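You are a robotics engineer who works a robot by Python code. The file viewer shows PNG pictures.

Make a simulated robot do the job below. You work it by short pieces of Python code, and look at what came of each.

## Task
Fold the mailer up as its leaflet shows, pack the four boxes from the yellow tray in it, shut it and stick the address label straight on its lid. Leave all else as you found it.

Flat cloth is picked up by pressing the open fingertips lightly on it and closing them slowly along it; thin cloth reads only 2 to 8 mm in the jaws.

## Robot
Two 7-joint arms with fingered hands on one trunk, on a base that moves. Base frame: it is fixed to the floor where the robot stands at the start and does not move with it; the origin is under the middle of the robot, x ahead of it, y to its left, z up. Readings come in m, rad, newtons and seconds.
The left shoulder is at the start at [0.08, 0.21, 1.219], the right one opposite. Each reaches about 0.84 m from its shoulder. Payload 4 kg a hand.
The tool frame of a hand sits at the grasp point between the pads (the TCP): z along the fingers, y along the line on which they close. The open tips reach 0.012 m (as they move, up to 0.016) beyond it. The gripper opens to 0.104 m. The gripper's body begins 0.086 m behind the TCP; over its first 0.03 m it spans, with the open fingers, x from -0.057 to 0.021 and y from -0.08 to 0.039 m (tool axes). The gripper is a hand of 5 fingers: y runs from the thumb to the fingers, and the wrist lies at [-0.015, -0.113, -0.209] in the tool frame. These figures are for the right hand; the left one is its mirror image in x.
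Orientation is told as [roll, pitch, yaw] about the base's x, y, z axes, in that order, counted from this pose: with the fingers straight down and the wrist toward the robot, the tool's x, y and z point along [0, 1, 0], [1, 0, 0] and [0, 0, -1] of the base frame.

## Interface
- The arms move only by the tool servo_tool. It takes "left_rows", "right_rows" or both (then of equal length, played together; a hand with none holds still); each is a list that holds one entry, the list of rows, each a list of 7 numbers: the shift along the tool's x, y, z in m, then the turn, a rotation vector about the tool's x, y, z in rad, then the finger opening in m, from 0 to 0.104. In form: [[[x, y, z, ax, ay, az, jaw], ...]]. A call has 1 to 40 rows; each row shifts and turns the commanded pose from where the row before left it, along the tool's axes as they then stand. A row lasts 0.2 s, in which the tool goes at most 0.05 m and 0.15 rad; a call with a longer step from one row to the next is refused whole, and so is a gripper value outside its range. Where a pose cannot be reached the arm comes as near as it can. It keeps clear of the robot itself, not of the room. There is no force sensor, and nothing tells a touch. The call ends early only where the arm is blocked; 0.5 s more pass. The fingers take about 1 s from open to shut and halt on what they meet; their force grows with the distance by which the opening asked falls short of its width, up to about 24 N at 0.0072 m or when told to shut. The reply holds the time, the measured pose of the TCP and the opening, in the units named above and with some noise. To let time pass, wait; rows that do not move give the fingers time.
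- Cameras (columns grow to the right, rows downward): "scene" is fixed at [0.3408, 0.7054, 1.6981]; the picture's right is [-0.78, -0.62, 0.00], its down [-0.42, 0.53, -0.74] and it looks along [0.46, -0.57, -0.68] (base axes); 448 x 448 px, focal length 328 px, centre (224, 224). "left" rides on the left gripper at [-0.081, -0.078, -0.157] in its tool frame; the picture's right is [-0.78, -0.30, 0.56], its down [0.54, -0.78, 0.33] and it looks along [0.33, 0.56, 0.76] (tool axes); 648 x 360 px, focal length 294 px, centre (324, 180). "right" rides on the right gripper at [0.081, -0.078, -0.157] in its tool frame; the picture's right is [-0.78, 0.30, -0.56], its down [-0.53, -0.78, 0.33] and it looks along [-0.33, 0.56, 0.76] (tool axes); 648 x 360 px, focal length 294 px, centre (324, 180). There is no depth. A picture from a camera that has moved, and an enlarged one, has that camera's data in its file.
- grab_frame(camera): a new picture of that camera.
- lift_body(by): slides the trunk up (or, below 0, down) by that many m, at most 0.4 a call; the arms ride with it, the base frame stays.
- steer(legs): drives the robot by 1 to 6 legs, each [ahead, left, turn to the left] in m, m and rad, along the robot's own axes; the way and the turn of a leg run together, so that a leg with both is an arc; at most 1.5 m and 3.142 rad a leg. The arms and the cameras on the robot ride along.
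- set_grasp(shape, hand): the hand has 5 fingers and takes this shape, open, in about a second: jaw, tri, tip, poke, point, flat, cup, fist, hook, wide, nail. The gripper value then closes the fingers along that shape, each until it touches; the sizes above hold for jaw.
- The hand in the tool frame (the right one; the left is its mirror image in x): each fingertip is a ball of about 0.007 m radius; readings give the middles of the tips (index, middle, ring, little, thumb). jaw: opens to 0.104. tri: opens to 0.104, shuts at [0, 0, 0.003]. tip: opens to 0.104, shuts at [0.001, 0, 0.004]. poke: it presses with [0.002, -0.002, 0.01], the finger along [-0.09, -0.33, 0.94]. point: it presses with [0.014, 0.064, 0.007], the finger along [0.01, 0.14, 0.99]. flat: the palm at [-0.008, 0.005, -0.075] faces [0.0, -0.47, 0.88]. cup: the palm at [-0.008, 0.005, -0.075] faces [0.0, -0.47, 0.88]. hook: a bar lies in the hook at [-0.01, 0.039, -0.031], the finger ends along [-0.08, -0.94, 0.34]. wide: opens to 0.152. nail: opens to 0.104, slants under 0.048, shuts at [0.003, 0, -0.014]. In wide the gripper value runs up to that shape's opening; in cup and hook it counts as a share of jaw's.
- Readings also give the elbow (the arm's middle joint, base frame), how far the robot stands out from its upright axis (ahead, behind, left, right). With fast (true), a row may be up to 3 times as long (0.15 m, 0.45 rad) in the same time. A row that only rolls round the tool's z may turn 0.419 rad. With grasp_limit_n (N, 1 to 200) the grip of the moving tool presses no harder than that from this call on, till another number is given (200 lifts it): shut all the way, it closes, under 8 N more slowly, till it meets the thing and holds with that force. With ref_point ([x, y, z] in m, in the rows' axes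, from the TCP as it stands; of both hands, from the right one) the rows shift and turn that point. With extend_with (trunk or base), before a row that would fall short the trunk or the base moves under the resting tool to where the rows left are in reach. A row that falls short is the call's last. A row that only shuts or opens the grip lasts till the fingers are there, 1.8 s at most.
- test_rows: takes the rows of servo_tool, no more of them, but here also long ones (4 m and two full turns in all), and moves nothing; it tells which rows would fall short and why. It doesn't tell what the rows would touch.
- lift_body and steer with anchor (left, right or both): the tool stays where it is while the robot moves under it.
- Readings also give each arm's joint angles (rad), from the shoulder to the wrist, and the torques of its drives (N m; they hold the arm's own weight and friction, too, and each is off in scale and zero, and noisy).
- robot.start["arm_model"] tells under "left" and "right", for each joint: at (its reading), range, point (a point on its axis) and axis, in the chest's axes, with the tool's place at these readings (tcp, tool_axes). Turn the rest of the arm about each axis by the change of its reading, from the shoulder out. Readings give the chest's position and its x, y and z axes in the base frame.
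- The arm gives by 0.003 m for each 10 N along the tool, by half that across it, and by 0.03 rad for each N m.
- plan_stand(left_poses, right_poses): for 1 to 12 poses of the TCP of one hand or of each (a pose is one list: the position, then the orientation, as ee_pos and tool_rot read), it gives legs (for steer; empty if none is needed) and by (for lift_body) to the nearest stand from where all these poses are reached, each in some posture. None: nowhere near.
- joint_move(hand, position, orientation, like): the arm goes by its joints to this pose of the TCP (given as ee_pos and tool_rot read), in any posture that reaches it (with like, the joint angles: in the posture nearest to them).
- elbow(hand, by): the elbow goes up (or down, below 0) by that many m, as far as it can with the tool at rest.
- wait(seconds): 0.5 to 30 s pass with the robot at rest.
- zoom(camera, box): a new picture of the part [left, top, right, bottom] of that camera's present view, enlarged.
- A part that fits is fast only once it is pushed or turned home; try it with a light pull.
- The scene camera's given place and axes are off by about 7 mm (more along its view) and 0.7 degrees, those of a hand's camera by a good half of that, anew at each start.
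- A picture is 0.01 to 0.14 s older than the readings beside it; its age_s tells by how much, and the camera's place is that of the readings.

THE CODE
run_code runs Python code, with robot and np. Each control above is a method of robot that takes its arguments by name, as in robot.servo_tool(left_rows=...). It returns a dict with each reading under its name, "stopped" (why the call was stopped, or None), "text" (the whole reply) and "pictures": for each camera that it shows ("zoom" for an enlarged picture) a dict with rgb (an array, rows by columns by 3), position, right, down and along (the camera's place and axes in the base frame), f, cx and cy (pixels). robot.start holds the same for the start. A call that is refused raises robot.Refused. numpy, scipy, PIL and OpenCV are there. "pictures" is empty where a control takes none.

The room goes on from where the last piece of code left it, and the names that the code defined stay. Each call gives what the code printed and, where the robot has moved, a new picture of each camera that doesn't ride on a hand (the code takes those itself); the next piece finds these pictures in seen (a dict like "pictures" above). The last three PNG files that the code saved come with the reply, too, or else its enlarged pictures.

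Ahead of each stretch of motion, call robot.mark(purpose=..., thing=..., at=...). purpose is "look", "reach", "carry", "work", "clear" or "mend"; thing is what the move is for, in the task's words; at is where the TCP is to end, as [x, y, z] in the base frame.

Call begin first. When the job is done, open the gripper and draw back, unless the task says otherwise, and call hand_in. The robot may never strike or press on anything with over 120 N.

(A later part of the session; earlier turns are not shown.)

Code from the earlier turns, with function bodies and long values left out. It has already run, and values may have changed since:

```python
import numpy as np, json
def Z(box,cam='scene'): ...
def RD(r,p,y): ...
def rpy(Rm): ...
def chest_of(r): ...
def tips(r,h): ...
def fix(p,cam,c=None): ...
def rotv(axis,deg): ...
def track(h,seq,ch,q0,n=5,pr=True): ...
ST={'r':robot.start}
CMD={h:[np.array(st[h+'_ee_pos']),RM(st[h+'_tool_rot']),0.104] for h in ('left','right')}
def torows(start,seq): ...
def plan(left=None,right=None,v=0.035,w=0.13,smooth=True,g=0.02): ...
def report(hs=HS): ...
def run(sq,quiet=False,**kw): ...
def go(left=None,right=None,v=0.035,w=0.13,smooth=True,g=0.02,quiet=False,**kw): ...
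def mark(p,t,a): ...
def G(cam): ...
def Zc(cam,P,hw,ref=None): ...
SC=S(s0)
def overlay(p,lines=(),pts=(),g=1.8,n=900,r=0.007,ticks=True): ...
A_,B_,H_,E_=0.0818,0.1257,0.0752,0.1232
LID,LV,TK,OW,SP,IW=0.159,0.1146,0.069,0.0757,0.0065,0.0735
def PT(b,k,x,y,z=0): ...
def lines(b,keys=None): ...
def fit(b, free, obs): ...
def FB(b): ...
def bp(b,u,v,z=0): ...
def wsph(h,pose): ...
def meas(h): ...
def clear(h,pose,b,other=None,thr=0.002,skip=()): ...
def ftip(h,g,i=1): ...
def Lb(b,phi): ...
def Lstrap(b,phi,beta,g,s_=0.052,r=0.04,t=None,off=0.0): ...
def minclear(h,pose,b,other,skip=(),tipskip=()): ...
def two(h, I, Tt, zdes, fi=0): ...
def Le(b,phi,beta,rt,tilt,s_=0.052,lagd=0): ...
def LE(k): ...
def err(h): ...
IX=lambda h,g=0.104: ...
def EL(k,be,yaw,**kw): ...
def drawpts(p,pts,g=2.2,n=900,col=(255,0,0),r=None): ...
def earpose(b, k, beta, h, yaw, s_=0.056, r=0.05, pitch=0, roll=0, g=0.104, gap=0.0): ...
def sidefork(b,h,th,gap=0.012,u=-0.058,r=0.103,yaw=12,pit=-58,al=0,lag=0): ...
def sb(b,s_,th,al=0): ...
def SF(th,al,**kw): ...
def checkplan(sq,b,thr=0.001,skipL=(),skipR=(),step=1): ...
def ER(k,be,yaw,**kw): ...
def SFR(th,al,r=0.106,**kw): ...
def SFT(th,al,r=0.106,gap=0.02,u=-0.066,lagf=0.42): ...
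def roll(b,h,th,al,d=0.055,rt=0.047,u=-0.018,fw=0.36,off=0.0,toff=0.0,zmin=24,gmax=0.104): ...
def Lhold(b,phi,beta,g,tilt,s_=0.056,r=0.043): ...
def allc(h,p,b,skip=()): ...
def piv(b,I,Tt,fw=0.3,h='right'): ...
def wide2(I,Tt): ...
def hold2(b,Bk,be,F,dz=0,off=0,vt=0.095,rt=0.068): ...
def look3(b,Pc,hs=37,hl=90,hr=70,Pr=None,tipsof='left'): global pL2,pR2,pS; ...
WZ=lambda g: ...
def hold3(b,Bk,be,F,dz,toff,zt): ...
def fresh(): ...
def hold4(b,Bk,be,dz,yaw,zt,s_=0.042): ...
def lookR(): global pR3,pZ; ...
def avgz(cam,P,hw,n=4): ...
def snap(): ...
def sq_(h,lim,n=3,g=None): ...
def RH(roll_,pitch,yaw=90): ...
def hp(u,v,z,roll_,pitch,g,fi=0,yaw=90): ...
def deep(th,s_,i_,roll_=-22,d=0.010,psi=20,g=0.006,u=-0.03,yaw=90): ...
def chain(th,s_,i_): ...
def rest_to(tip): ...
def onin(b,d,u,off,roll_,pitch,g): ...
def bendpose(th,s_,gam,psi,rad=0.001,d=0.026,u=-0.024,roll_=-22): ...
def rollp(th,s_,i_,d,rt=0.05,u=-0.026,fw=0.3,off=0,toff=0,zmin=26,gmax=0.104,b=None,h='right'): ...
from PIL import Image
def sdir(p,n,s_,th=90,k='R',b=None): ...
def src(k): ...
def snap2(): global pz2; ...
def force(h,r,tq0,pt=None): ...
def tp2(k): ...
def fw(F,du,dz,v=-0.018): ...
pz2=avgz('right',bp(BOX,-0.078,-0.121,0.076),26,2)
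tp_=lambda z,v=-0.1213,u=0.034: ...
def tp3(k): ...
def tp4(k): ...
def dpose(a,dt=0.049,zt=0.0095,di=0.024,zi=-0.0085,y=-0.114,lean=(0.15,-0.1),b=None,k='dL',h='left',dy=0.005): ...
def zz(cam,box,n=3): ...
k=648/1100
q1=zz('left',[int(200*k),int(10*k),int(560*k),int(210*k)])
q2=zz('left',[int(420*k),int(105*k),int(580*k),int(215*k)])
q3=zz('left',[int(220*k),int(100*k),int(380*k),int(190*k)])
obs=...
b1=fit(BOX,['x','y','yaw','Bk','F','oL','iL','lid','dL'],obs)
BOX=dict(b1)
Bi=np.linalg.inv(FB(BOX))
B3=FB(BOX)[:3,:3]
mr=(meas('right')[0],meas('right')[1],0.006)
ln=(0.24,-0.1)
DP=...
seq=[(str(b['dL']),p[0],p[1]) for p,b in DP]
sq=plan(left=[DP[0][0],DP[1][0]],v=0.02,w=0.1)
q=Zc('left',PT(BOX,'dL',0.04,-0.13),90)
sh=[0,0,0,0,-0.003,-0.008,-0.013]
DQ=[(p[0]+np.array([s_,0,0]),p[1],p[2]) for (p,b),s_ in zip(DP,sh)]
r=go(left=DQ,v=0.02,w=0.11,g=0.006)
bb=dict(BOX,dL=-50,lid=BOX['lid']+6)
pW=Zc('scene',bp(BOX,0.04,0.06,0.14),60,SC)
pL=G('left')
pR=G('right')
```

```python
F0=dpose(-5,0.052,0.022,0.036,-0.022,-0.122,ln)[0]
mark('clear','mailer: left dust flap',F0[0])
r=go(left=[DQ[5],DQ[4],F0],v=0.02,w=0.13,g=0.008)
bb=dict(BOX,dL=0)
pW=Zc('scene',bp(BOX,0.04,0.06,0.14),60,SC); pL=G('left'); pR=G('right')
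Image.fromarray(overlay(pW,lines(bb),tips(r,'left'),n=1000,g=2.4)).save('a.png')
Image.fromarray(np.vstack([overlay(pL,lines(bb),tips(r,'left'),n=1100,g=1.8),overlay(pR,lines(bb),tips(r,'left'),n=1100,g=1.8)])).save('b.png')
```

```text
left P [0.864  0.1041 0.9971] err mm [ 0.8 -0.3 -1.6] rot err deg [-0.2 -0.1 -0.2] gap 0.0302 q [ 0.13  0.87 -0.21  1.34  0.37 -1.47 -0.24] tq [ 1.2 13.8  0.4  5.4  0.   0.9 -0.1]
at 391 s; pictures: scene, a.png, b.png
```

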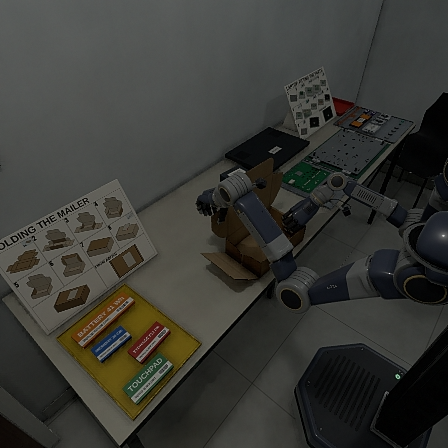

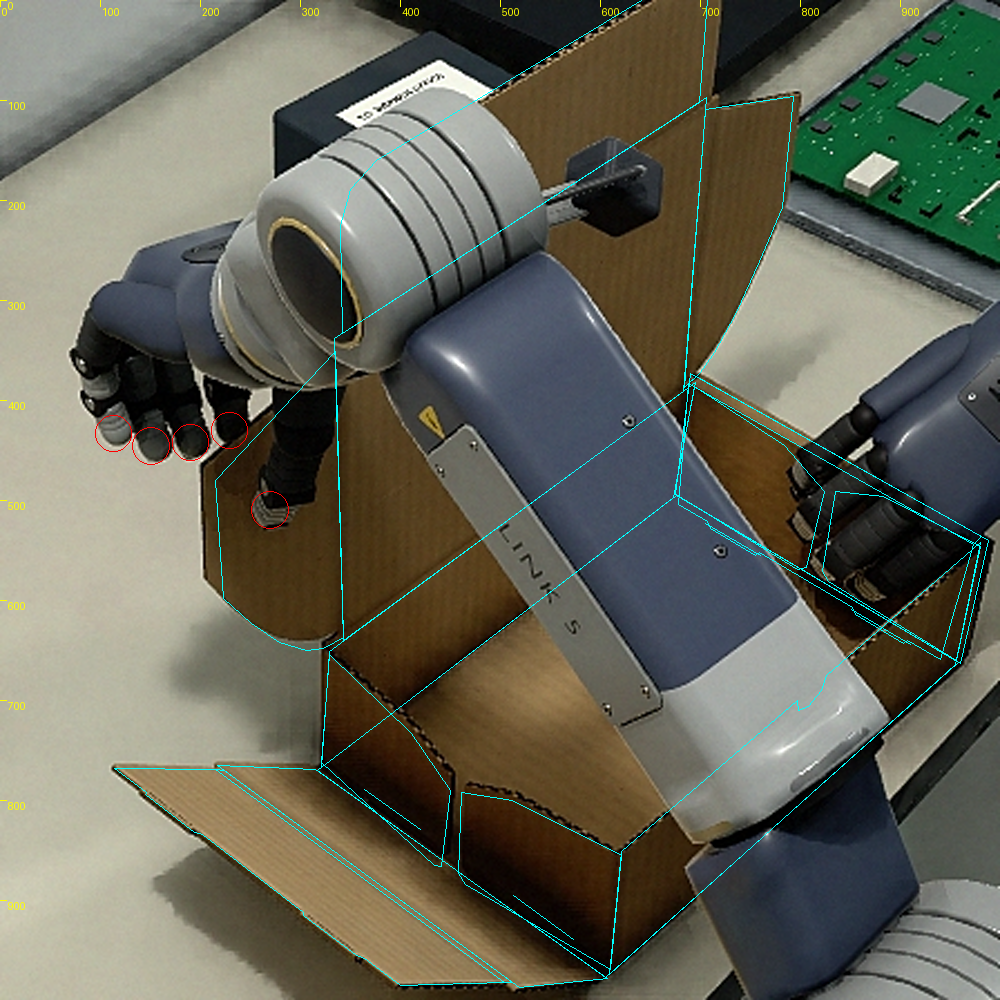

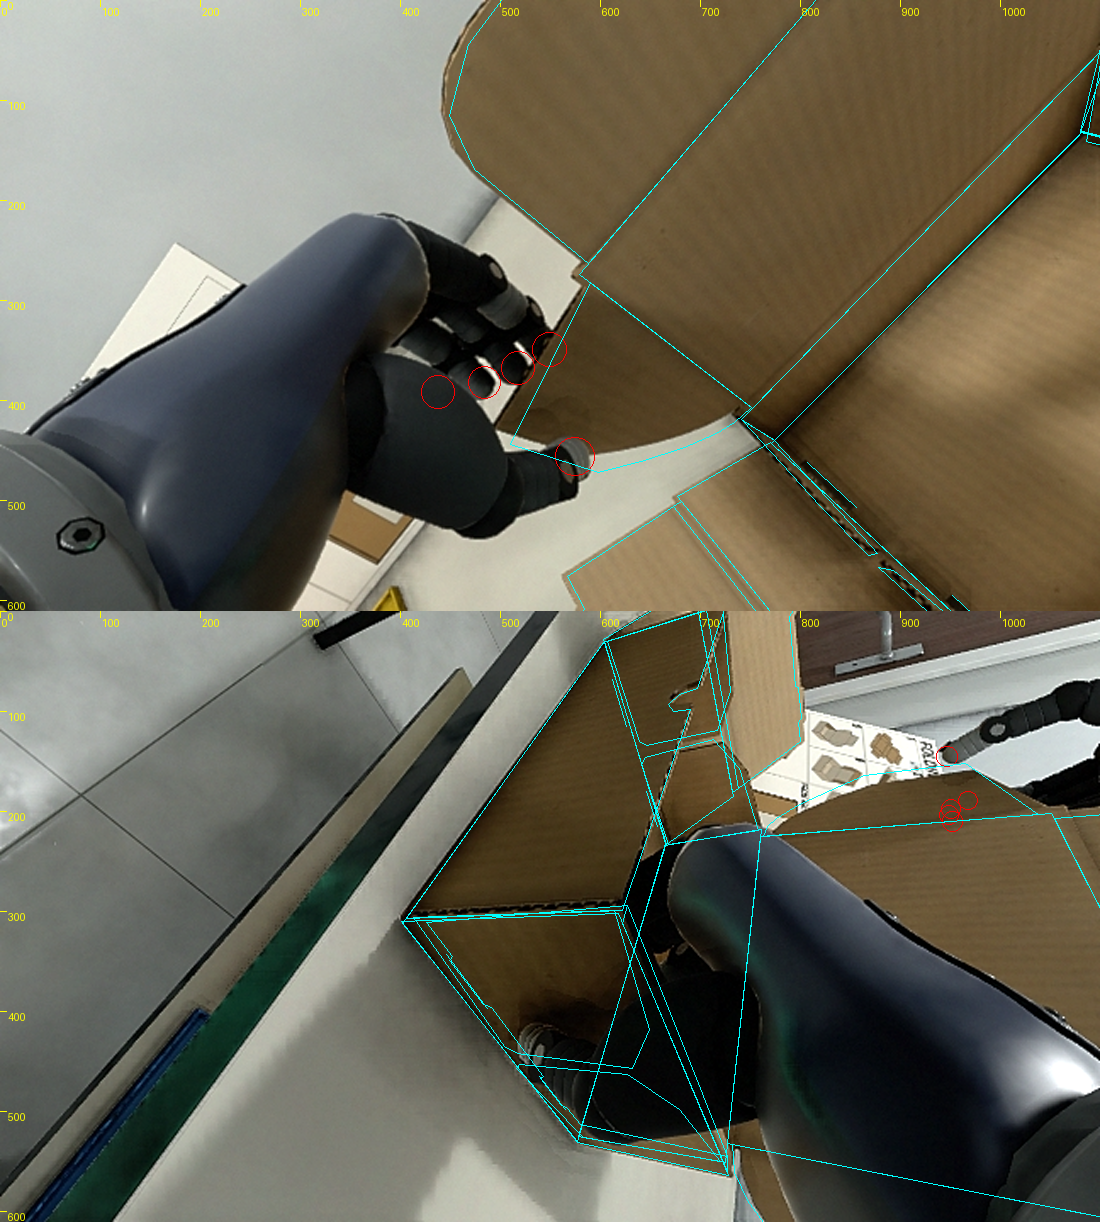

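```python
BOX.update(dL=-9,lid=-4.5,Bk=92.5,sL=0.5,iL=0); BU=dict(BOX)
def LH(roll_,pitch,yaw=-90): return rotv([0,0,1],BOX['yaw'])@RD(-roll_,pitch,yaw)
LS=[(39.5,1,0,dict(d=0.058,off=0.013,gmax=0.028,zmin=38,fw=0.6)),(52,5,4,dict(d=0.055,gmax=0.044,zmin=31,fw=0.52)),(65,12,11,dict(d=0.054,gmax=0.062,zmin=26,fw=0.44)),(80,23,21,dict(d=0.053,gmax=0.075,fw=0.36)),(89,37,34,dict(d=0.053,fw=0.3)),
    (90,52,48,dict(d=0.053)),(90,65,60,dict(d=0.054,rt=0.045)),(90,73,67,dict(d=0.055,rt=0.042)),(90,79,73,dict(d=0.057,rt=0.037))]
YL=[rollp(th,s_,i_,h='left',toff=0.0015,**k) for th,s_,i_,k in LS]
def trayclear(p,h='left'):
    out=[]
    for n,c,r_ in wsph(h,p):
        d=np.linalg.norm([max(0.683-c[0],0,c[0]-1.025),max(0.386-c[1],0,c[1]-0.64),max(c[2]-0.825,0)])-r_
        out.append((round(d*1000),n))
    return min(out)
for (th,s_,i_,k),y in zip(LS,YL):
    bb=dict(BOX,oL=th,sL=s_,iL=i_)
    print((th,s_,i_),y[0].round(3),np.degrees(rpy(y[1])).round(0),round(y[2],3),clear('left',y,bb,mr,thr=0.003),trayclear(y))
E0=(F0[0]+B3@np.array([0.004,0.05,0.005]),F0[1],0.03)
E1=(bp(BOX,0.0,0.30,0.17),rotv([0,0,1],BOX['yaw'])@RD(12,-35,-45),0.028)
E2=(YL[0][0]+B3@np.array([-0.005,0.04,0.022]),YL[0][1],0.028)
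seq=[('E%d'%i,)+p[:2] for i,p in enumerate((E0,E1,E2))]+[(str(q[:3]),)+y[:2] for q,y in zip(LS,YL)]
track('left',seq,chest_of(ST['r']),ST['r']['left_joint angles'])
sq=plan(left=[E0,E1,E2,YL[0]],v=0.04,w=0.14); checkplan(sq,BOX,thr=0.006); print(min(trayclear(p) for p in sq['left']))
```

```text
(39.5, 1, 0) [0.761 0.218 0.86 ] [ 22. -56. -84.] 0.028 iL:imid 1 (2, 'wrist')
(52, 5, 4) [0.758 0.183 0.887] [ 19. -62. -85.] 0.044 iL:idip -1 (7, 'wrist')
(65, 12, 11) [0.754 0.144 0.897] [ 15. -66. -86.] 0.062 iL:itip 0 (2, 'wrist')
(80, 23, 21) [0.75  0.091 0.894] [ 12. -65. -87.] 0.071 iL:itip 0 (29, 'wrist')
(89, 37, 34) [0.747 0.063 0.883] [ 13. -45. -90.] 0.067 eFL:ttip -1, oL:ttip 1, iL:itip 0 (106, 'wrist')
(90, 52, 48) [0.747 0.056 0.869] [ 15. -24. -91.] 0.058 eFL:ttip -2, oL:ttip 1, iL:itip 0 (181, 'wrist')
(90, 65, 60) [0.747 0.057 0.855] [ 16. -10. -90.] 0.049 eFL:ttip -2, oL:ttip 1, iL:itip 0 (227, 'wrist')
(90, 73, 67) [0.747 0.06  0.846] [ 17.  -1. -90.] 0.042 eFL:ttip -2, oL:ttip 1, iL:itip 0 (254, 'wrist')
(90, 79, 73) [0.747 0.063 0.839] [ 17.   5. -89.] 0.035 eFL:ttip -2, oL:ttip 1, iL:itip 0 (269, 'wrist')
E0 0.000 m0.53(j6) [ 0.2146  0.907  -0.1796  1.2751  0.4202 -1.4756 -0.3467] [0.5182 0.2163 1.018  0.7553 0.2142 1.2028]
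E1 0.000 m0.53(j6) [ 0.5541  0.5228  0.0797  1.4219  1.1649 -1.4762 -1.326 ] [0.4135 0.2336 0.9485 0.6318 0.3962 1.0761]
E2 0.000 m0.11(j6) [ 0.6762  0.807   0.1134  0.3726  1.4398 -1.8931 -2.1663] [0.4598 0.2904 0.9965 0.6729 0.4792 0.8998]
(39.5, 1, 0) 0.000 m0.12(j6) [ 0.5981  0.709   0.1238  0.4596  1.4624 -1.8346 -2.1764] [0.4504 0.2646 0.9777 0.6741 0.439  0.8778]
(52, 5, 4) 0.000 m0.14(j6) [ 0.5141  0.6669  0.1557  0.5489  1.5437 -1.8666 -2.0505] [0.4496 0.2461 0.9704 0.6862 0.41   0.8834]
(65, 12, 11) 0.000 m0.14(j6) [ 0.426   0.6385  0.1707  0.5745  1.6061 -1.8703 -1.9941] [0.4498 0.2294 0.9657 0.6978 0.3749 0.8777]
(80, 23, 21) 0.000 m0.15(j6) [ 0.3111  0.5847  0.159   0.6551  1.6336 -1.8149 -1.9546] [0.4429 0.2078 0.9573 0.7078 0.3254 0.8773]
(89, 37, 34) 0.000 m0.22(j6) [ 0.2655  0.5239  0.0477  0.9842  1.4114 -1.6837 -1.8089] [0.4283 0.1991 0.9486 0.7151 0.2895 0.9496]
(90, 52, 48) 0.000 m0.34(j6) [ 0.2364  0.4938 -0.066   1.2312  1.1284 -1.5985 -1.6767] [0.4208 0.1957 0.9447 0.71   0.2452 1.0103]
(90, 65, 60) 0.000 m0.42(j6) [ 0.2048  0.4861 -0.1545  1.3385  0.9051 -1.5581 -1.5923] [0.4194 0.1932 0.9439 0.7051 0.2055 1.0369]
(90, 73, 67) 0.000 m0.45(j6) [ 0.1794  0.4849 -0.2138  1.3875  0.7542 -1.5414 -1.5328] [0.4198 0.1913 0.9438 0.7011 0.1775 1.0489]
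(90, 79, 73) 0.000 m0.47(j6) [ 0.1618  0.4803 -0.2524  1.4073  0.6519 -1.5258 -1.4957] [0.419  0.1897 0.9434 0.6979 0.1591 1.0514]
14 rows 13 l iL:imid 1
(2, 'wrist')
at 391 s; pictures: none, as the robot has not moved
```

```python
LS[:4]=[(39.5,1,0,dict(d=0.060,off=0.021,gmax=0.028,zmin=43,fw=0.55)),(52,5,4,dict(d=0.056,off=0.003,gmax=0.044,zmin=37,fw=0.5)),(65,12,11,dict(d=0.054,gmax=0.060,zmin=33,fw=0.44)),(80,23,21,dict(d=0.053,gmax=0.070,zmin=31,fw=0.36))]
YL=[rollp(th,s_,i_,h='left',toff=0.0015,**k) for th,s_,i_,k in LS]
for (th,s_,i_,k),y in list(zip(LS,YL))[:5]:
    bb=dict(BOX,oL=th,sL=s_,iL=i_)
    print((th,s_,i_),y[0].round(3),np.degrees(rpy(y[1])).round(0),round(y[2],3),clear('left',y,bb,mr,thr=0.012),trayclear(y))
E2=(YL[0][0]+B3@np.array([-0.005,0.04,0.026]),YL[0][1],0.028)
seq=[('E%d'%i,)+p[:2] for i,p in enumerate((E0,E1,E2))]+[(str(q[:3]),)+y[:2] for q,y in zip(LS,YL)]
print(track('left',seq,chest_of(ST['r']),ST['r']['left_joint angles'],pr=False))
sq=plan(left=[E0,E1,E2,YL[0]],v=0.04,w=0.14); checkplan(sq,BOX,thr=0.008); print(min(trayclear(p) for p in sq['left']))
print(robot.test_rows(left_rows=[torows(CMD['left'],sq['left']+YL[1:])])['text'])
```

```text
(39.5, 1, 0) [0.762 0.225 0.857] [ 21. -51. -85.] 0.028 iL:imid 7 (19, 'wrist')
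(52, 5, 4) [0.758 0.188 0.889] [ 19. -56. -87.] 0.044 iL:idip -0 (32, 'wrist')
(65, 12, 11) [0.755 0.147 0.901] [ 17. -59. -88.] 0.06 iL:itip 0 (32, 'wrist')
(80, 23, 21) [0.75  0.094 0.896] [ 13. -60. -88.] 0.07 iL:itip 0 (43, 'wrist')
(89, 37, 34) [0.747 0.063 0.883] [ 13. -45. -90.] 0.067 eFL:ttip -1, oL:ttip 1, iL:itip 0 (106, 'wrist')
['E0 0.000 m0.53(j6)', 'E1 0.000 m0.53(j6)', 'E2 0.000 m0.12(j6)', '(39.5, 1, 0) 0.000 m0.13(j6)', '(52, 5, 4) 0.000 m0.15(j6)', '(65, 12, 11) 0.000 m0.16(j6)', '(80, 23, 21) 0.000 m0.18(j6)', '(89, 37, 34) 0.000 m0.24(j6)', '(90, 52, 48) 0.000 m0.35(j6)', '(90, 65, 60) 0.000 m0.42(j6)', '(90, 73, 67) 0.000 m0.46(j6)', '(90, 79, 73) 0.000 m0.47(j6)']
14 rows 13 l iL:imid 6
(19, 'wrist')
every row is in reach
left fingertips at the last pose, as now bent (base frame): [[0.743, 0.042, 0.83], [0.76, 0.042, 0.835], [0.774, 0.041, 0.844], [0.786, 0.038, 0.86], [0.748, 0.087, 0.837]]
at 391 s; pictures: scene
```

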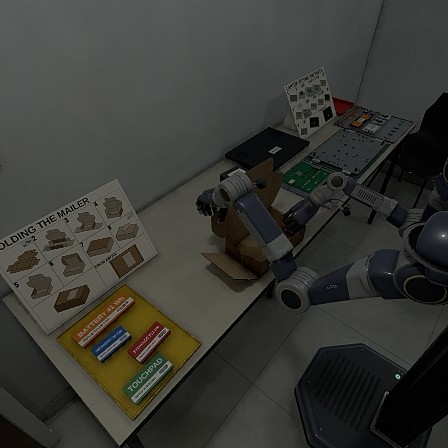

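```python
mark('reach','mailer: left side wall',YL[0][0])
r=run(sq,quiet=True)
mark('work','mailer: left side wall and inner wall',YL[4][0])
r=go(left=YL[1:5],v=0.025,w=0.11,g=0.008,grasp_limit_n=14); report(['right'])
print([(Bi@np.r_[t,1])[:3].round(4) for t in tips(r,'left')])
bb=dict(BOX,oL=89,sL=37,iL=34)
pW=Zc('scene',bp(BOX,0.0,0.05,0.08),55,SC); pL=G('left'); pz=Zc('left',bp(BOX,-0.08,0.122,0.075),40)
Image.fromarray(overlay(pW,lines(bb),tips(r,'left'),n=1000,g=2.4)).save('a.png')
Image.fromarray(np.vstack([overlay(pL,lines(bb),tips(r,'left'),n=1100,g=1.8),overlay(pz,lines(bb,['oL','sL','iL','F']),[],n=1100,g=2.0)])).save('b.png')
```

```text
left P [0.7488 0.0627 0.8831] err mm [ 1.6 -0.1  0.1] rot err deg [-0.2  0.  -0.1] gap 0.0681 q [ 0.29  0.52  0.01  0.99  1.44 -1.67 -1.81] tq [ 0.3  9.6 -0.4  5.4  0.7 -0.3 -0.1]
right P [ 0.7237 -0.1659  0.8301] err mm [-1.1  2.9  2.7] rot err deg [-0.2 -0.4  0.2] gap 0.0087 q [ 0.82  0.36 -0.94  1.59  0.9  -1.26 -1.61] tq [0.3 4.9 0.3 3.  0.3 0.2 0.1]
[array([-0.0244,  0.0751,  0.1077]), array([-0.0073,  0.0799,  0.1101]), array([0.0056, 0.0863, 0.1152]), array([0.0182, 0.0982, 0.1282]), array([-0.0245,  0.1362,  0.0511])]
at 397 s; pictures: scene, a.png, b.png
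```

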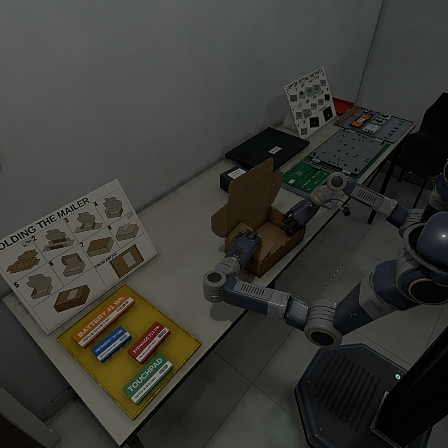

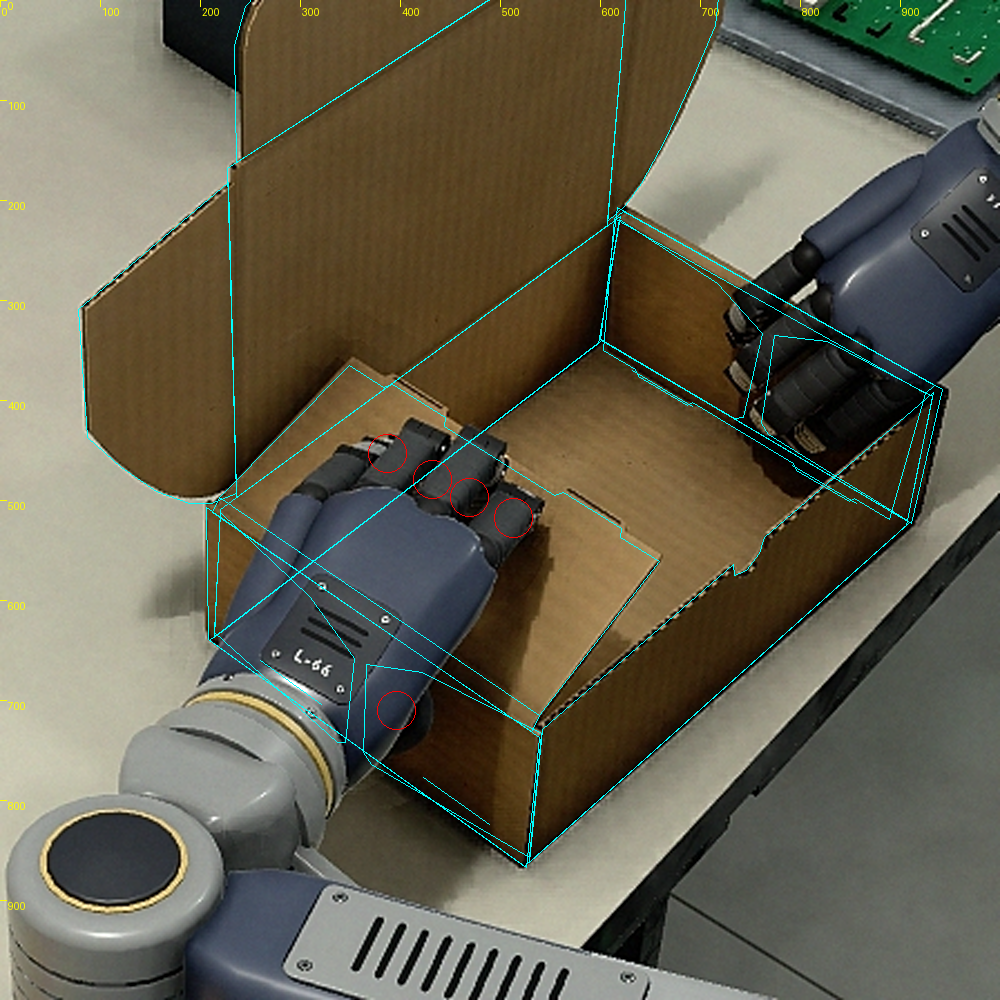

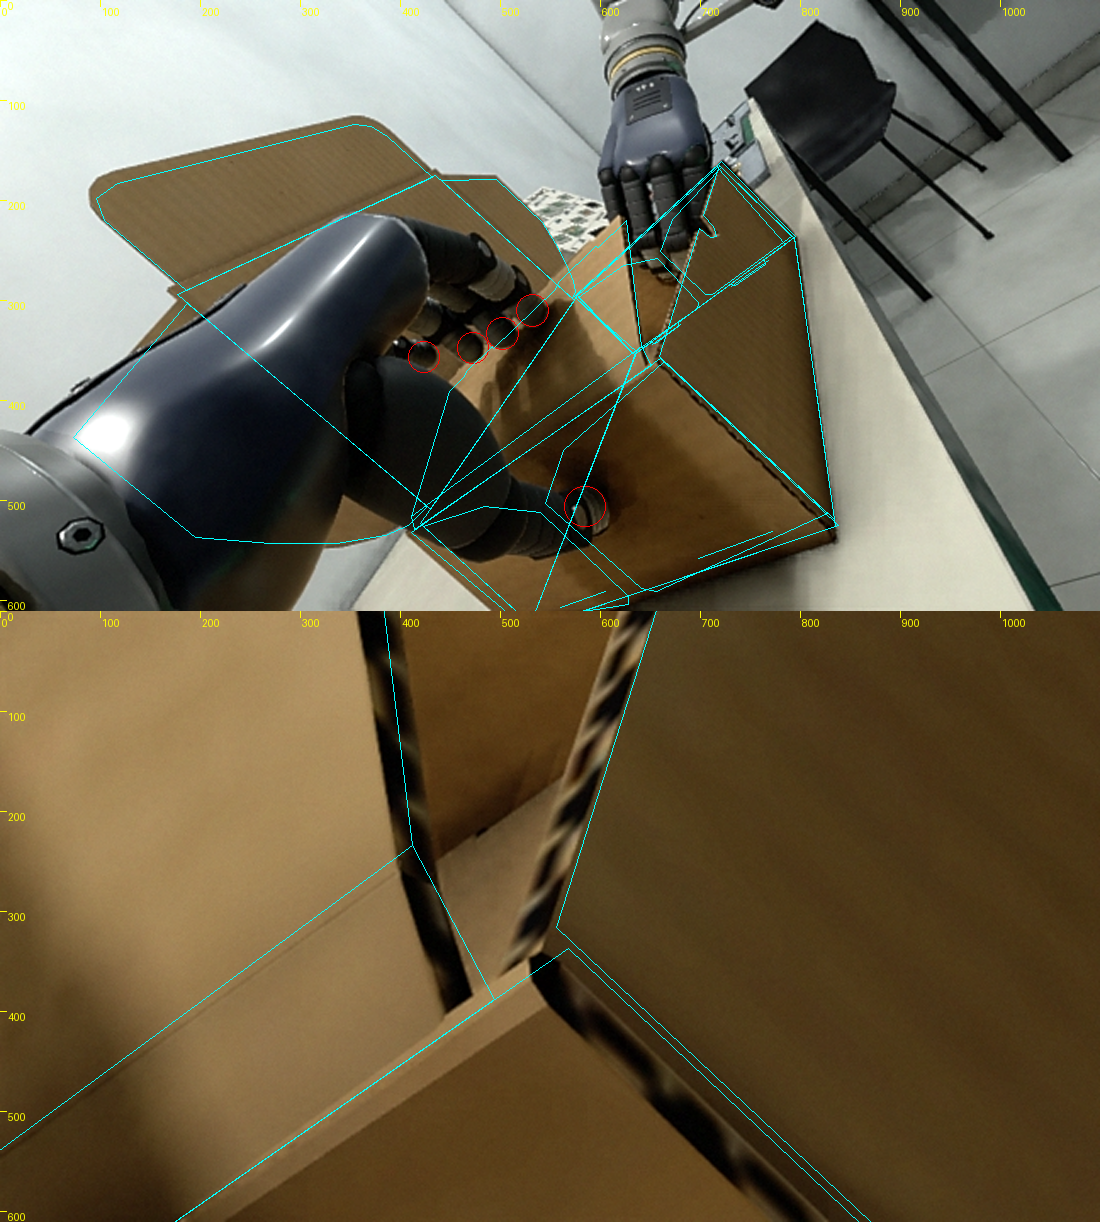

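```python
LS2=[(90,66,34,dict(d=0.054)),(90,78,47,dict(d=0.055,rt=0.045)),(90,85,55,dict(d=0.057,rt=0.039)),(90,90,62,dict(d=0.060,rt=0.031))]
YL2=[rollp(th,s_,i_,h='left',toff=0.002,**k) for th,s_,i_,k in LS2]
for (th,s_,i_,k),y in zip(LS2,YL2):
    print((th,s_,i_),y[0].round(3),np.degrees(rpy(y[1])).round(0),round(y[2],3),clear('left',y,dict(BOX,oL=th,sL=s_,iL=i_),mr,thr=0.003))
mark('work','mailer: left inner wall',YL2[-1][0])
r=go(left=YL2,v=0.018,w=0.1,g=0.005); report(['right'])
print([(Bi@np.r_[t,1])[:3].round(4) for t in tips(r,'left')])
bb=dict(BOX,oL=90,sL=90,iL=62)
def snapL():
    global pz2
    pz2=avgz('left',bp(BOX,-0.078,0.121,0.076),28,2)
    for s_ in (70,80,90,100): print(s_,sdir(pz2,1100,s_,k='L'))
    qb=avgz('right',bp(BOX,0.03,0.115,0.02),45,2)
    Image.fromarray(np.vstack([overlay(pz2,[],[],g=1.0,n=1100),overlay(qb,[],[],g=1.0,n=1100)])).save('b.png')
snapL()
pW=Zc('scene',bp(BOX,0.0,0.05,0.08),55,SC)
Image.fromarray(overlay(pW,lines(bb),tips(r,'left'),n=1000,g=2.4)).save('a.png')
```

```text
(90, 66, 34) [0.747 0.056 0.869] [ 15. -23. -91.] 0.06 eFL:ttip -1, oL:ttip 1, iL:itip 0
(90, 78, 47) [0.747 0.057 0.854] [ 16.  -8. -91.] 0.051 eFL:ttip -1, oL:ttip 1, iL:itip 0
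(90, 85, 55) [0.747 0.06  0.844] [ 17.  -1. -90.] 0.044 eFL:ttip -1, oL:ttip 1, iL:itip 0
(90, 90, 62) [0.747 0.063 0.834] [ 17.   2. -89.] 0.036 eFL:ttip -1, oL:ttip 1, iL:itip 0
left P [0.7476 0.0656 0.8341] err mm [0.3 2.5 0.3] rot err deg [ 0.1 -0.2  0.1] gap 0.035 q [ 0.2   0.47 -0.28  1.4   0.7  -1.51 -1.52] tq [-0.1  7.6 -0.6  5.   1.   0.1 -0. ]
right P [ 0.7237 -0.166   0.83  ] err mm [-1.1  2.8  2.6] rot err deg [-0.2 -0.4  0.2] gap 0.0087 q [ 0.82  0.36 -0.94  1.59  0.9  -1.26 -1.61] tq [0.1 4.6 0.2 3.  0.3 0.3 0.1]
[array([-0.0257,  0.0879,  0.0263]), array([-0.01  ,  0.0889,  0.032 ]), array([0.0048, 0.093 , 0.0402]), array([0.0165, 0.0911, 0.0562]), array([-0.0252,  0.1342,  0.0327])]
70 (array([-153., -252.]), np.float64(-121.2))
80 (array([-120., -260.]), np.float64(-114.7))
90 (array([ -84., -260.]), np.float64(-107.8))
100 (array([ -45., -252.]), np.float64(-100.2))
at 400 s; pictures: scene, b.png, a.png
```

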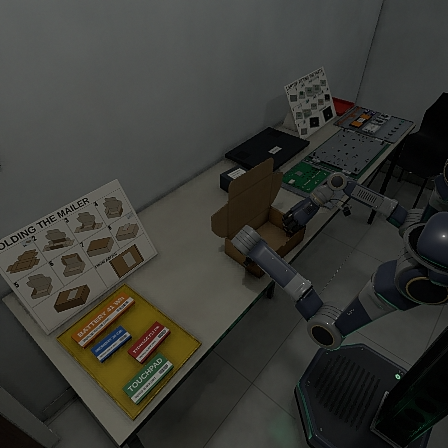

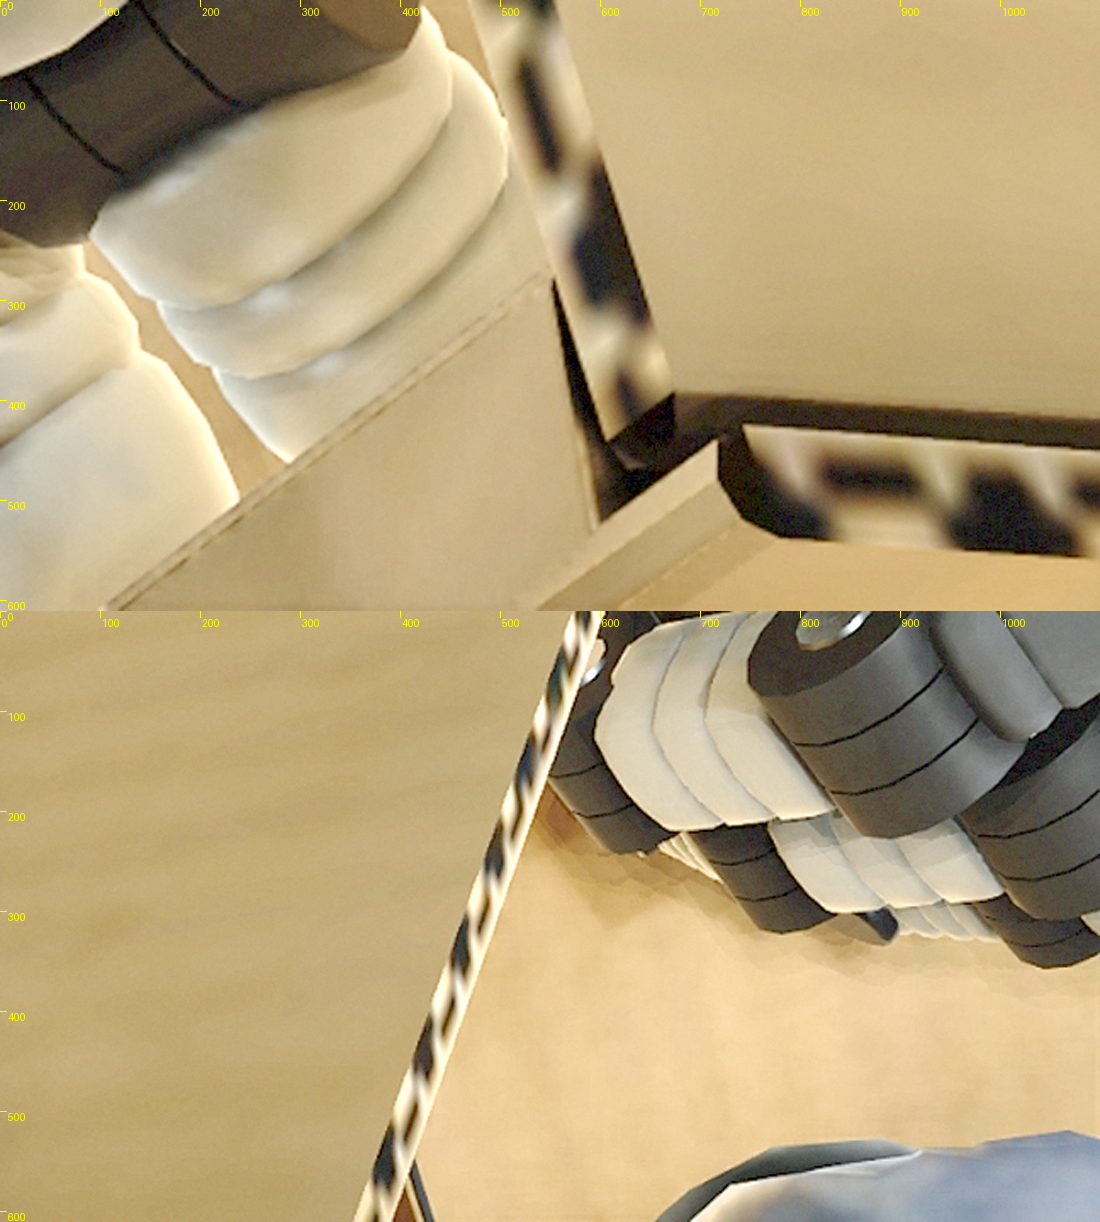

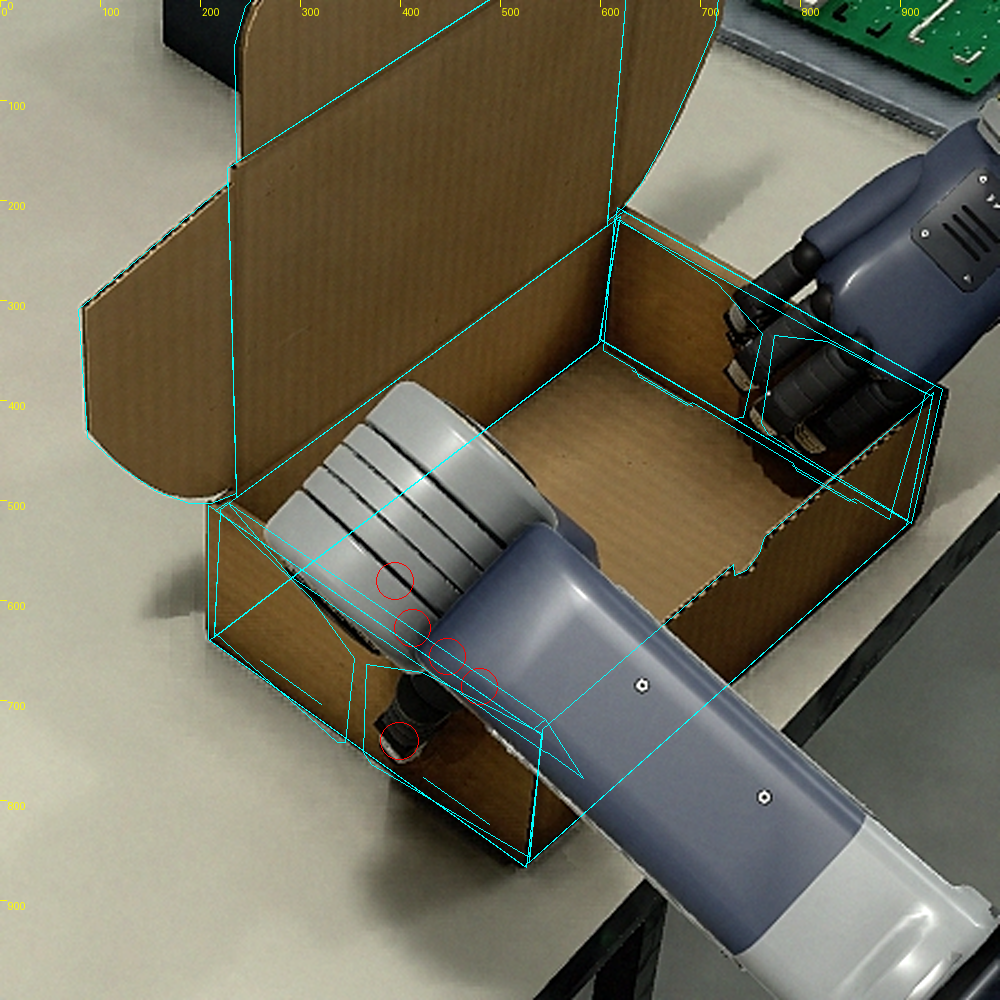

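```python
Q1=(bp(BOX,-0.021,0.1150,0.0245),LH(-17,1),0.026)
Q2=(bp(BOX,-0.020,0.1205,0.0215),LH(-17,0),0.0)
bq=dict(BOX,oL=90,sL=80,iL=100)
print(clear('left',Q1,dict(bq,iL=85),mr,thr=0.008)); print(clear('left',(Q2[0],Q2[1],0.006),bq,mr,thr=0.008))
mark('work','mailer: left inner wall, tabs into their slots',Q2[0])
r=go(left=[Q1,Q2],v=0.004,w=0.06,g=0.005,grasp_limit_n=200); report(['right'])
print([(Bi@np.r_[t,1])[:3].round(4) for t in tips(r,'left')])
def snapL():
    global pz2
    pz2=avgz('left',bp(BOX,-0.078,0.121,0.076),28,2)
    for s_ in (70,80,90,100): print(s_,sdir(pz2,1100,s_,k='L'))
    qb=avgz('right',bp(BOX,0.05,0.115,0.025),22,3)
    Image.fromarray(np.vstack([overlay(pz2,[],[],g=1.0,n=1100),overlay(qb,lines(bq,['iL','base']),[],g=1.0,n=1100)])).save('b.png')
snapL()
pW=Zc('scene',bp(BOX,0.0,0.05,0.08),55,SC)
Image.fromarray(overlay(pW,lines(bq),tips(r,'left'),n=1000,g=2.4)).save('a.png')
```

```text
eFL:ttip -1, oL:ttip 2, iL:itip 0
eFL:ttip -6, oL:ttip -2, iL:itip 1
left P [0.7519 0.077  0.8245] err mm [-0.4  2.7  2. ] rot err deg [ 0.2 -0.1  0.1] gap 0.0207 q [ 0.24  0.52 -0.26  1.29  0.79 -1.54 -1.68] tq [-0.5  7.5 -0.8  4.1  0.8  0.3 -0.1]
right P [ 0.7242 -0.166   0.8304] err mm [-0.6  2.8  3. ] rot err deg [ 0.1 -0.5  0.1] gap 0.0083 q [ 0.81  0.36 -0.94  1.59  0.9  -1.25 -1.61] tq [ 0.   4.3  0.1  3.   0.3 -0.2  0.1]
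[array([-0.0256,  0.1089,  0.0189]), array([-0.0098,  0.1086,  0.025 ]), array([0.0047, 0.1078, 0.0319]), array([0.0164, 0.1068, 0.0475]), array([-0.0205,  0.1342,  0.0226])]
70 (array([-154., -223.]), np.float64(-124.7))
80 (array([-118., -222.]), np.float64(-118.0))
90 (array([ -79., -215.]), np.float64(-110.2))
100 (array([ -39., -202.]), np.float64(-100.8))
at 403 s; pictures: scene, b.png, a.png
```

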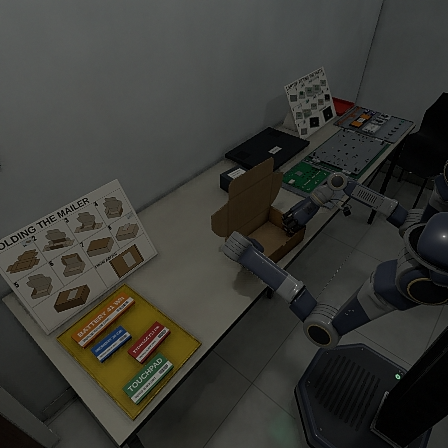

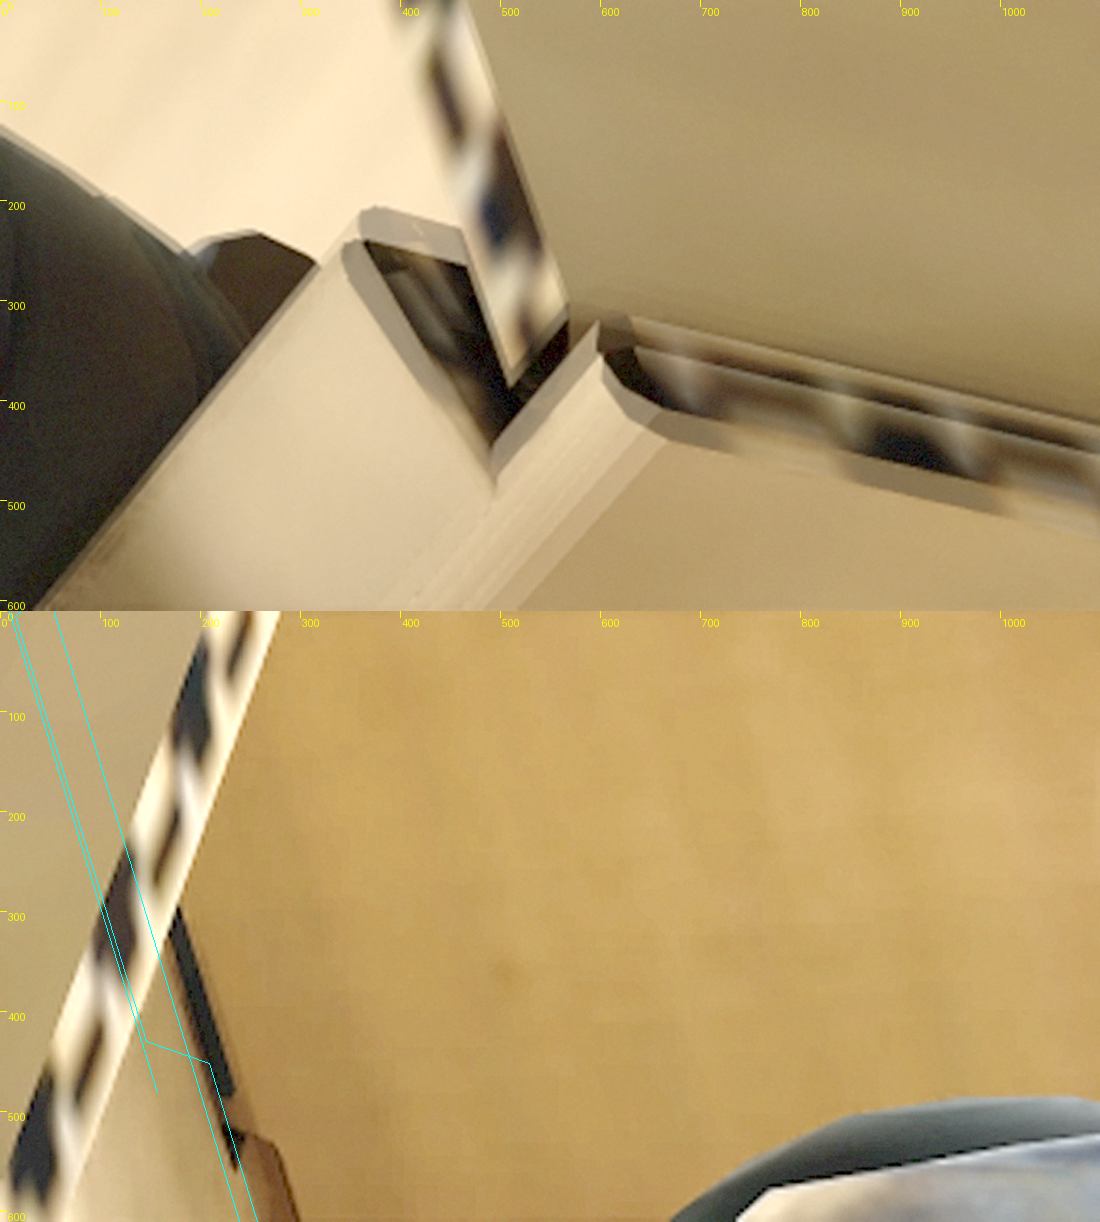

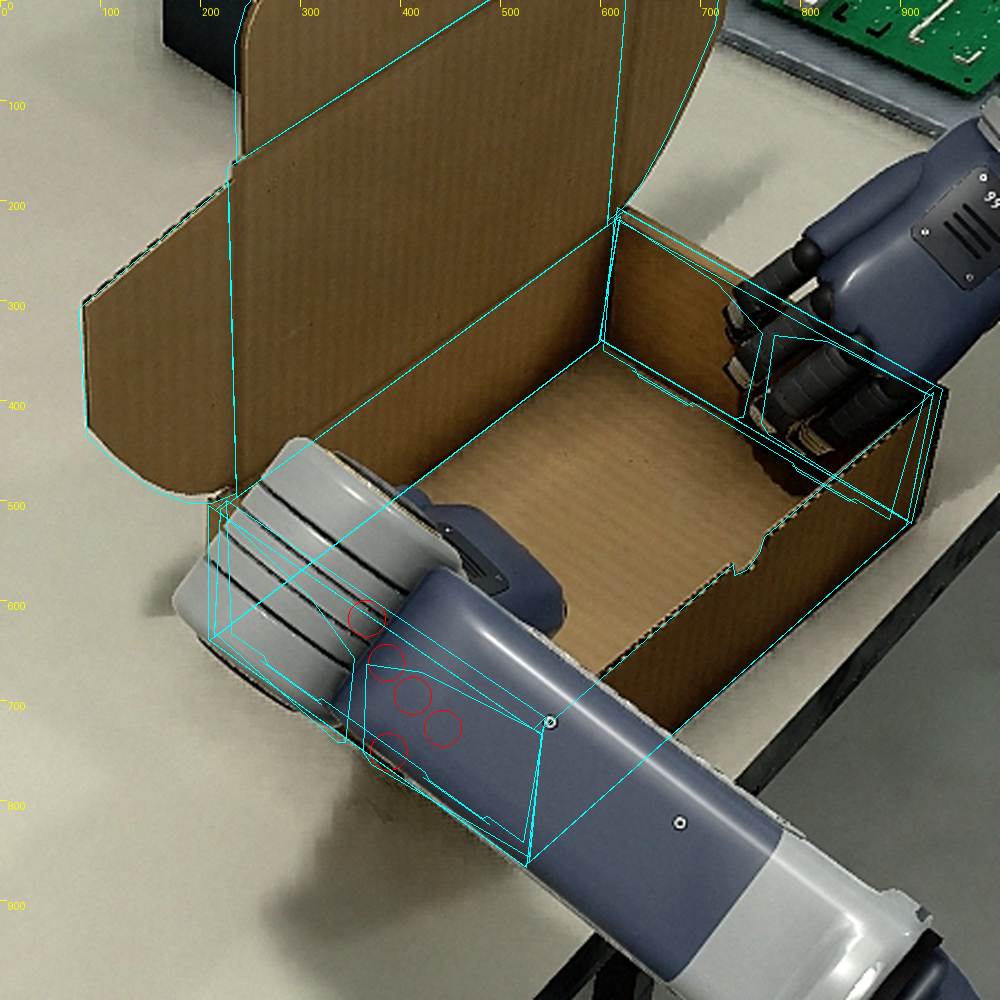

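```python
r=robot.wait(seconds=0.5); ST['r']=r; report()
print([(Bi@np.r_[t,1])[:3].round(4) for t in tips(r,'left')])
def snapL():
    global pz2
    pz2=avgz('left',bp(BOX,-0.078,0.121,0.076),28,1)
    for s_ in (70,80,90,100): print(s_,sdir(pz2,1100,s_,k='L'))
    qb=avgz('right',bp(BOX,0.065,0.119,0.012),14,3)
    Image.fromarray(np.vstack([overlay(pz2,[],[],g=1.0,n=1100),overlay(qb,[],[],g=1.0,n=1100)])).save('b.png')
snapL()
```

```text
left P [0.752  0.0778 0.824 ] err mm [-0.3  3.5  1.5] rot err deg [ 0.3 -0.1  0.2] gap 0.0146 q [ 0.24  0.51 -0.26  1.29  0.79 -1.54 -1.68] tq [-1.8  8.  -1.1  4.8  1.4  0.3 -0.1]
right P [ 0.7241 -0.1673  0.8309] err mm [-0.7  1.5  3.5] rot err deg [-0.1 -0.5 -0. ] gap 0.0076 q [ 0.82  0.36 -0.94  1.59  0.9  -1.26 -1.61] tq [-1.   4.2 -0.3  3.1  0.5  0.   0.1]
[array([-0.0249,  0.1138,  0.0198]), array([-0.0097,  0.113 ,  0.0235]), array([0.0046, 0.1107, 0.032 ]), array([0.0169, 0.1105, 0.0463]), array([-0.0203,  0.1317,  0.0221])]
70 (array([-154., -223.]), np.float64(-124.7))
80 (array([-118., -223.]), np.float64(-118.0))
90 (array([ -80., -216.]), np.float64(-110.2))
100 (array([ -39., -203.]), np.float64(-100.8))
at 403 s; pictures: scene, b.png
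```

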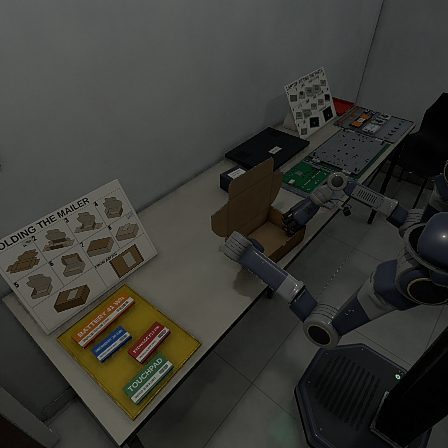

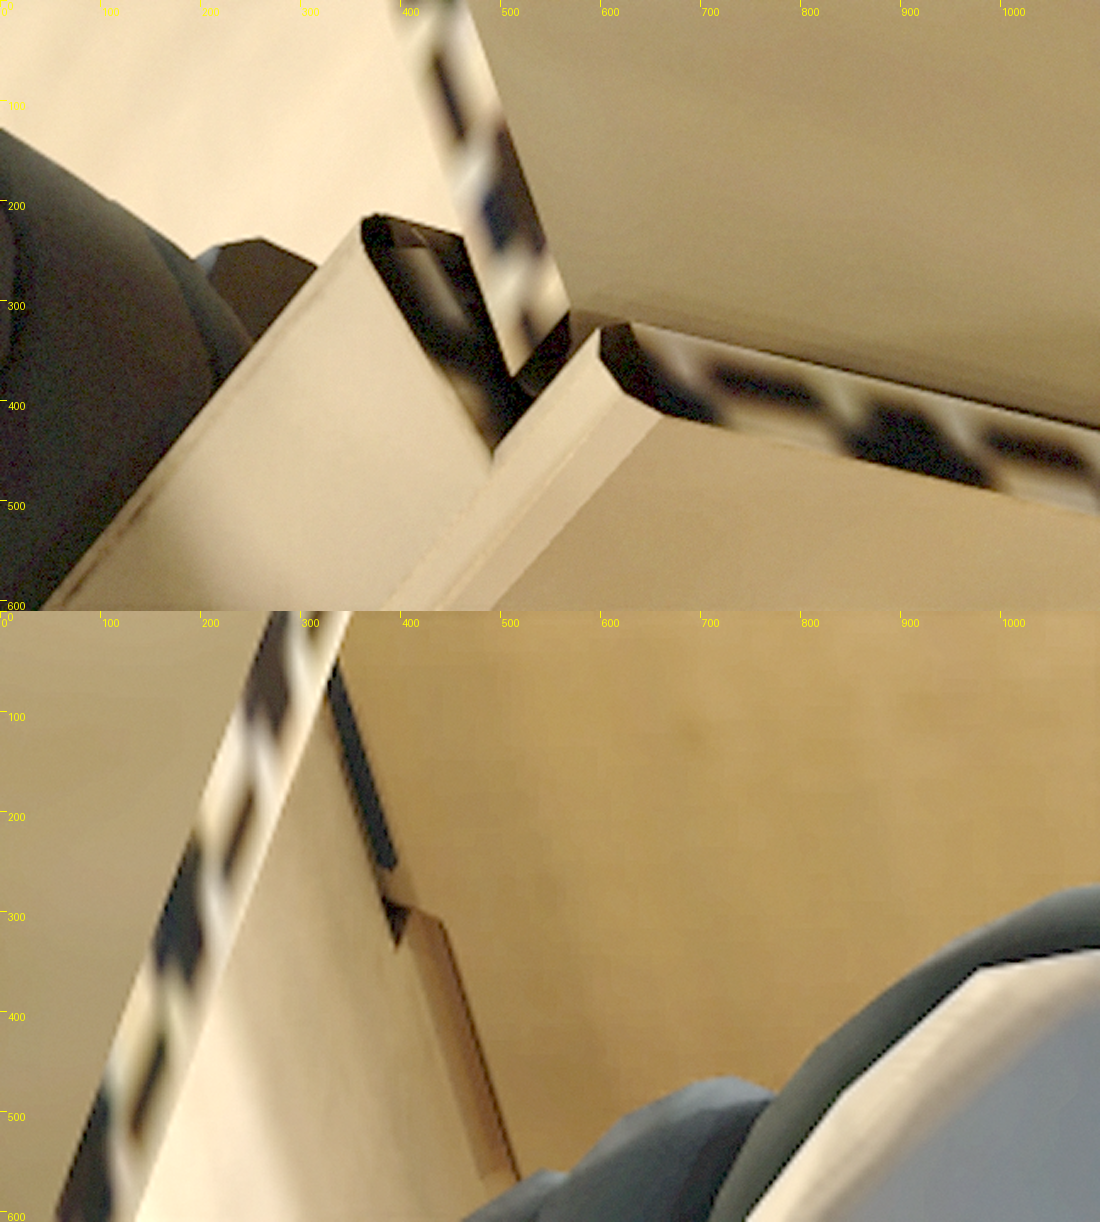

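```python
mark('work','mailer: left inner wall, tabs into their slots',CMD['left'][0])
r=robot.servo_tool(left_rows=[[[0,0,0,0,0,0,0.0]]*3],grasp_limit_n=4); ST['r']=r; report()
print([(Bi@np.r_[t,1])[:3].round(4) for t in tips(r,'left')])
snapL()
```

```text
left P [0.7515 0.0759 0.8211] err mm [-0.8  1.6 -1.4] rot err deg [ 0.2 -0.1  0.1] gap 0.0161 q [ 0.24  0.51 -0.26  1.28  0.79 -1.54 -1.68] tq [ 0.   8.7 -0.2  5.2  1.1  0.2 -0.1]
right P [ 0.7241 -0.1674  0.8309] err mm [-0.7  1.4  3.5] rot err deg [ 0.1 -0.4 -0. ] gap 0.0075 q [ 0.82  0.36 -0.94  1.59  0.9  -1.26 -1.61] tq [-0.5  3.9 -0.2  3.   0.4  0.1  0. ]
[array([-0.0266,  0.1111,  0.0165]), array([-0.01  ,  0.1079,  0.0207]), array([0.0053, 0.1075, 0.0296]), array([0.0165, 0.1085, 0.0434]), array([-0.0189,  0.134 ,  0.0184])]
70 (array([-157., -228.]), np.float64(-124.6))
80 (array([-120., -228.]), np.float64(-117.8))
90 (array([ -80., -221.]), np.float64(-109.9))
100 (array([ -38., -208.]), np.float64(-100.4))
at 404 s; pictures: scene, b.png
```

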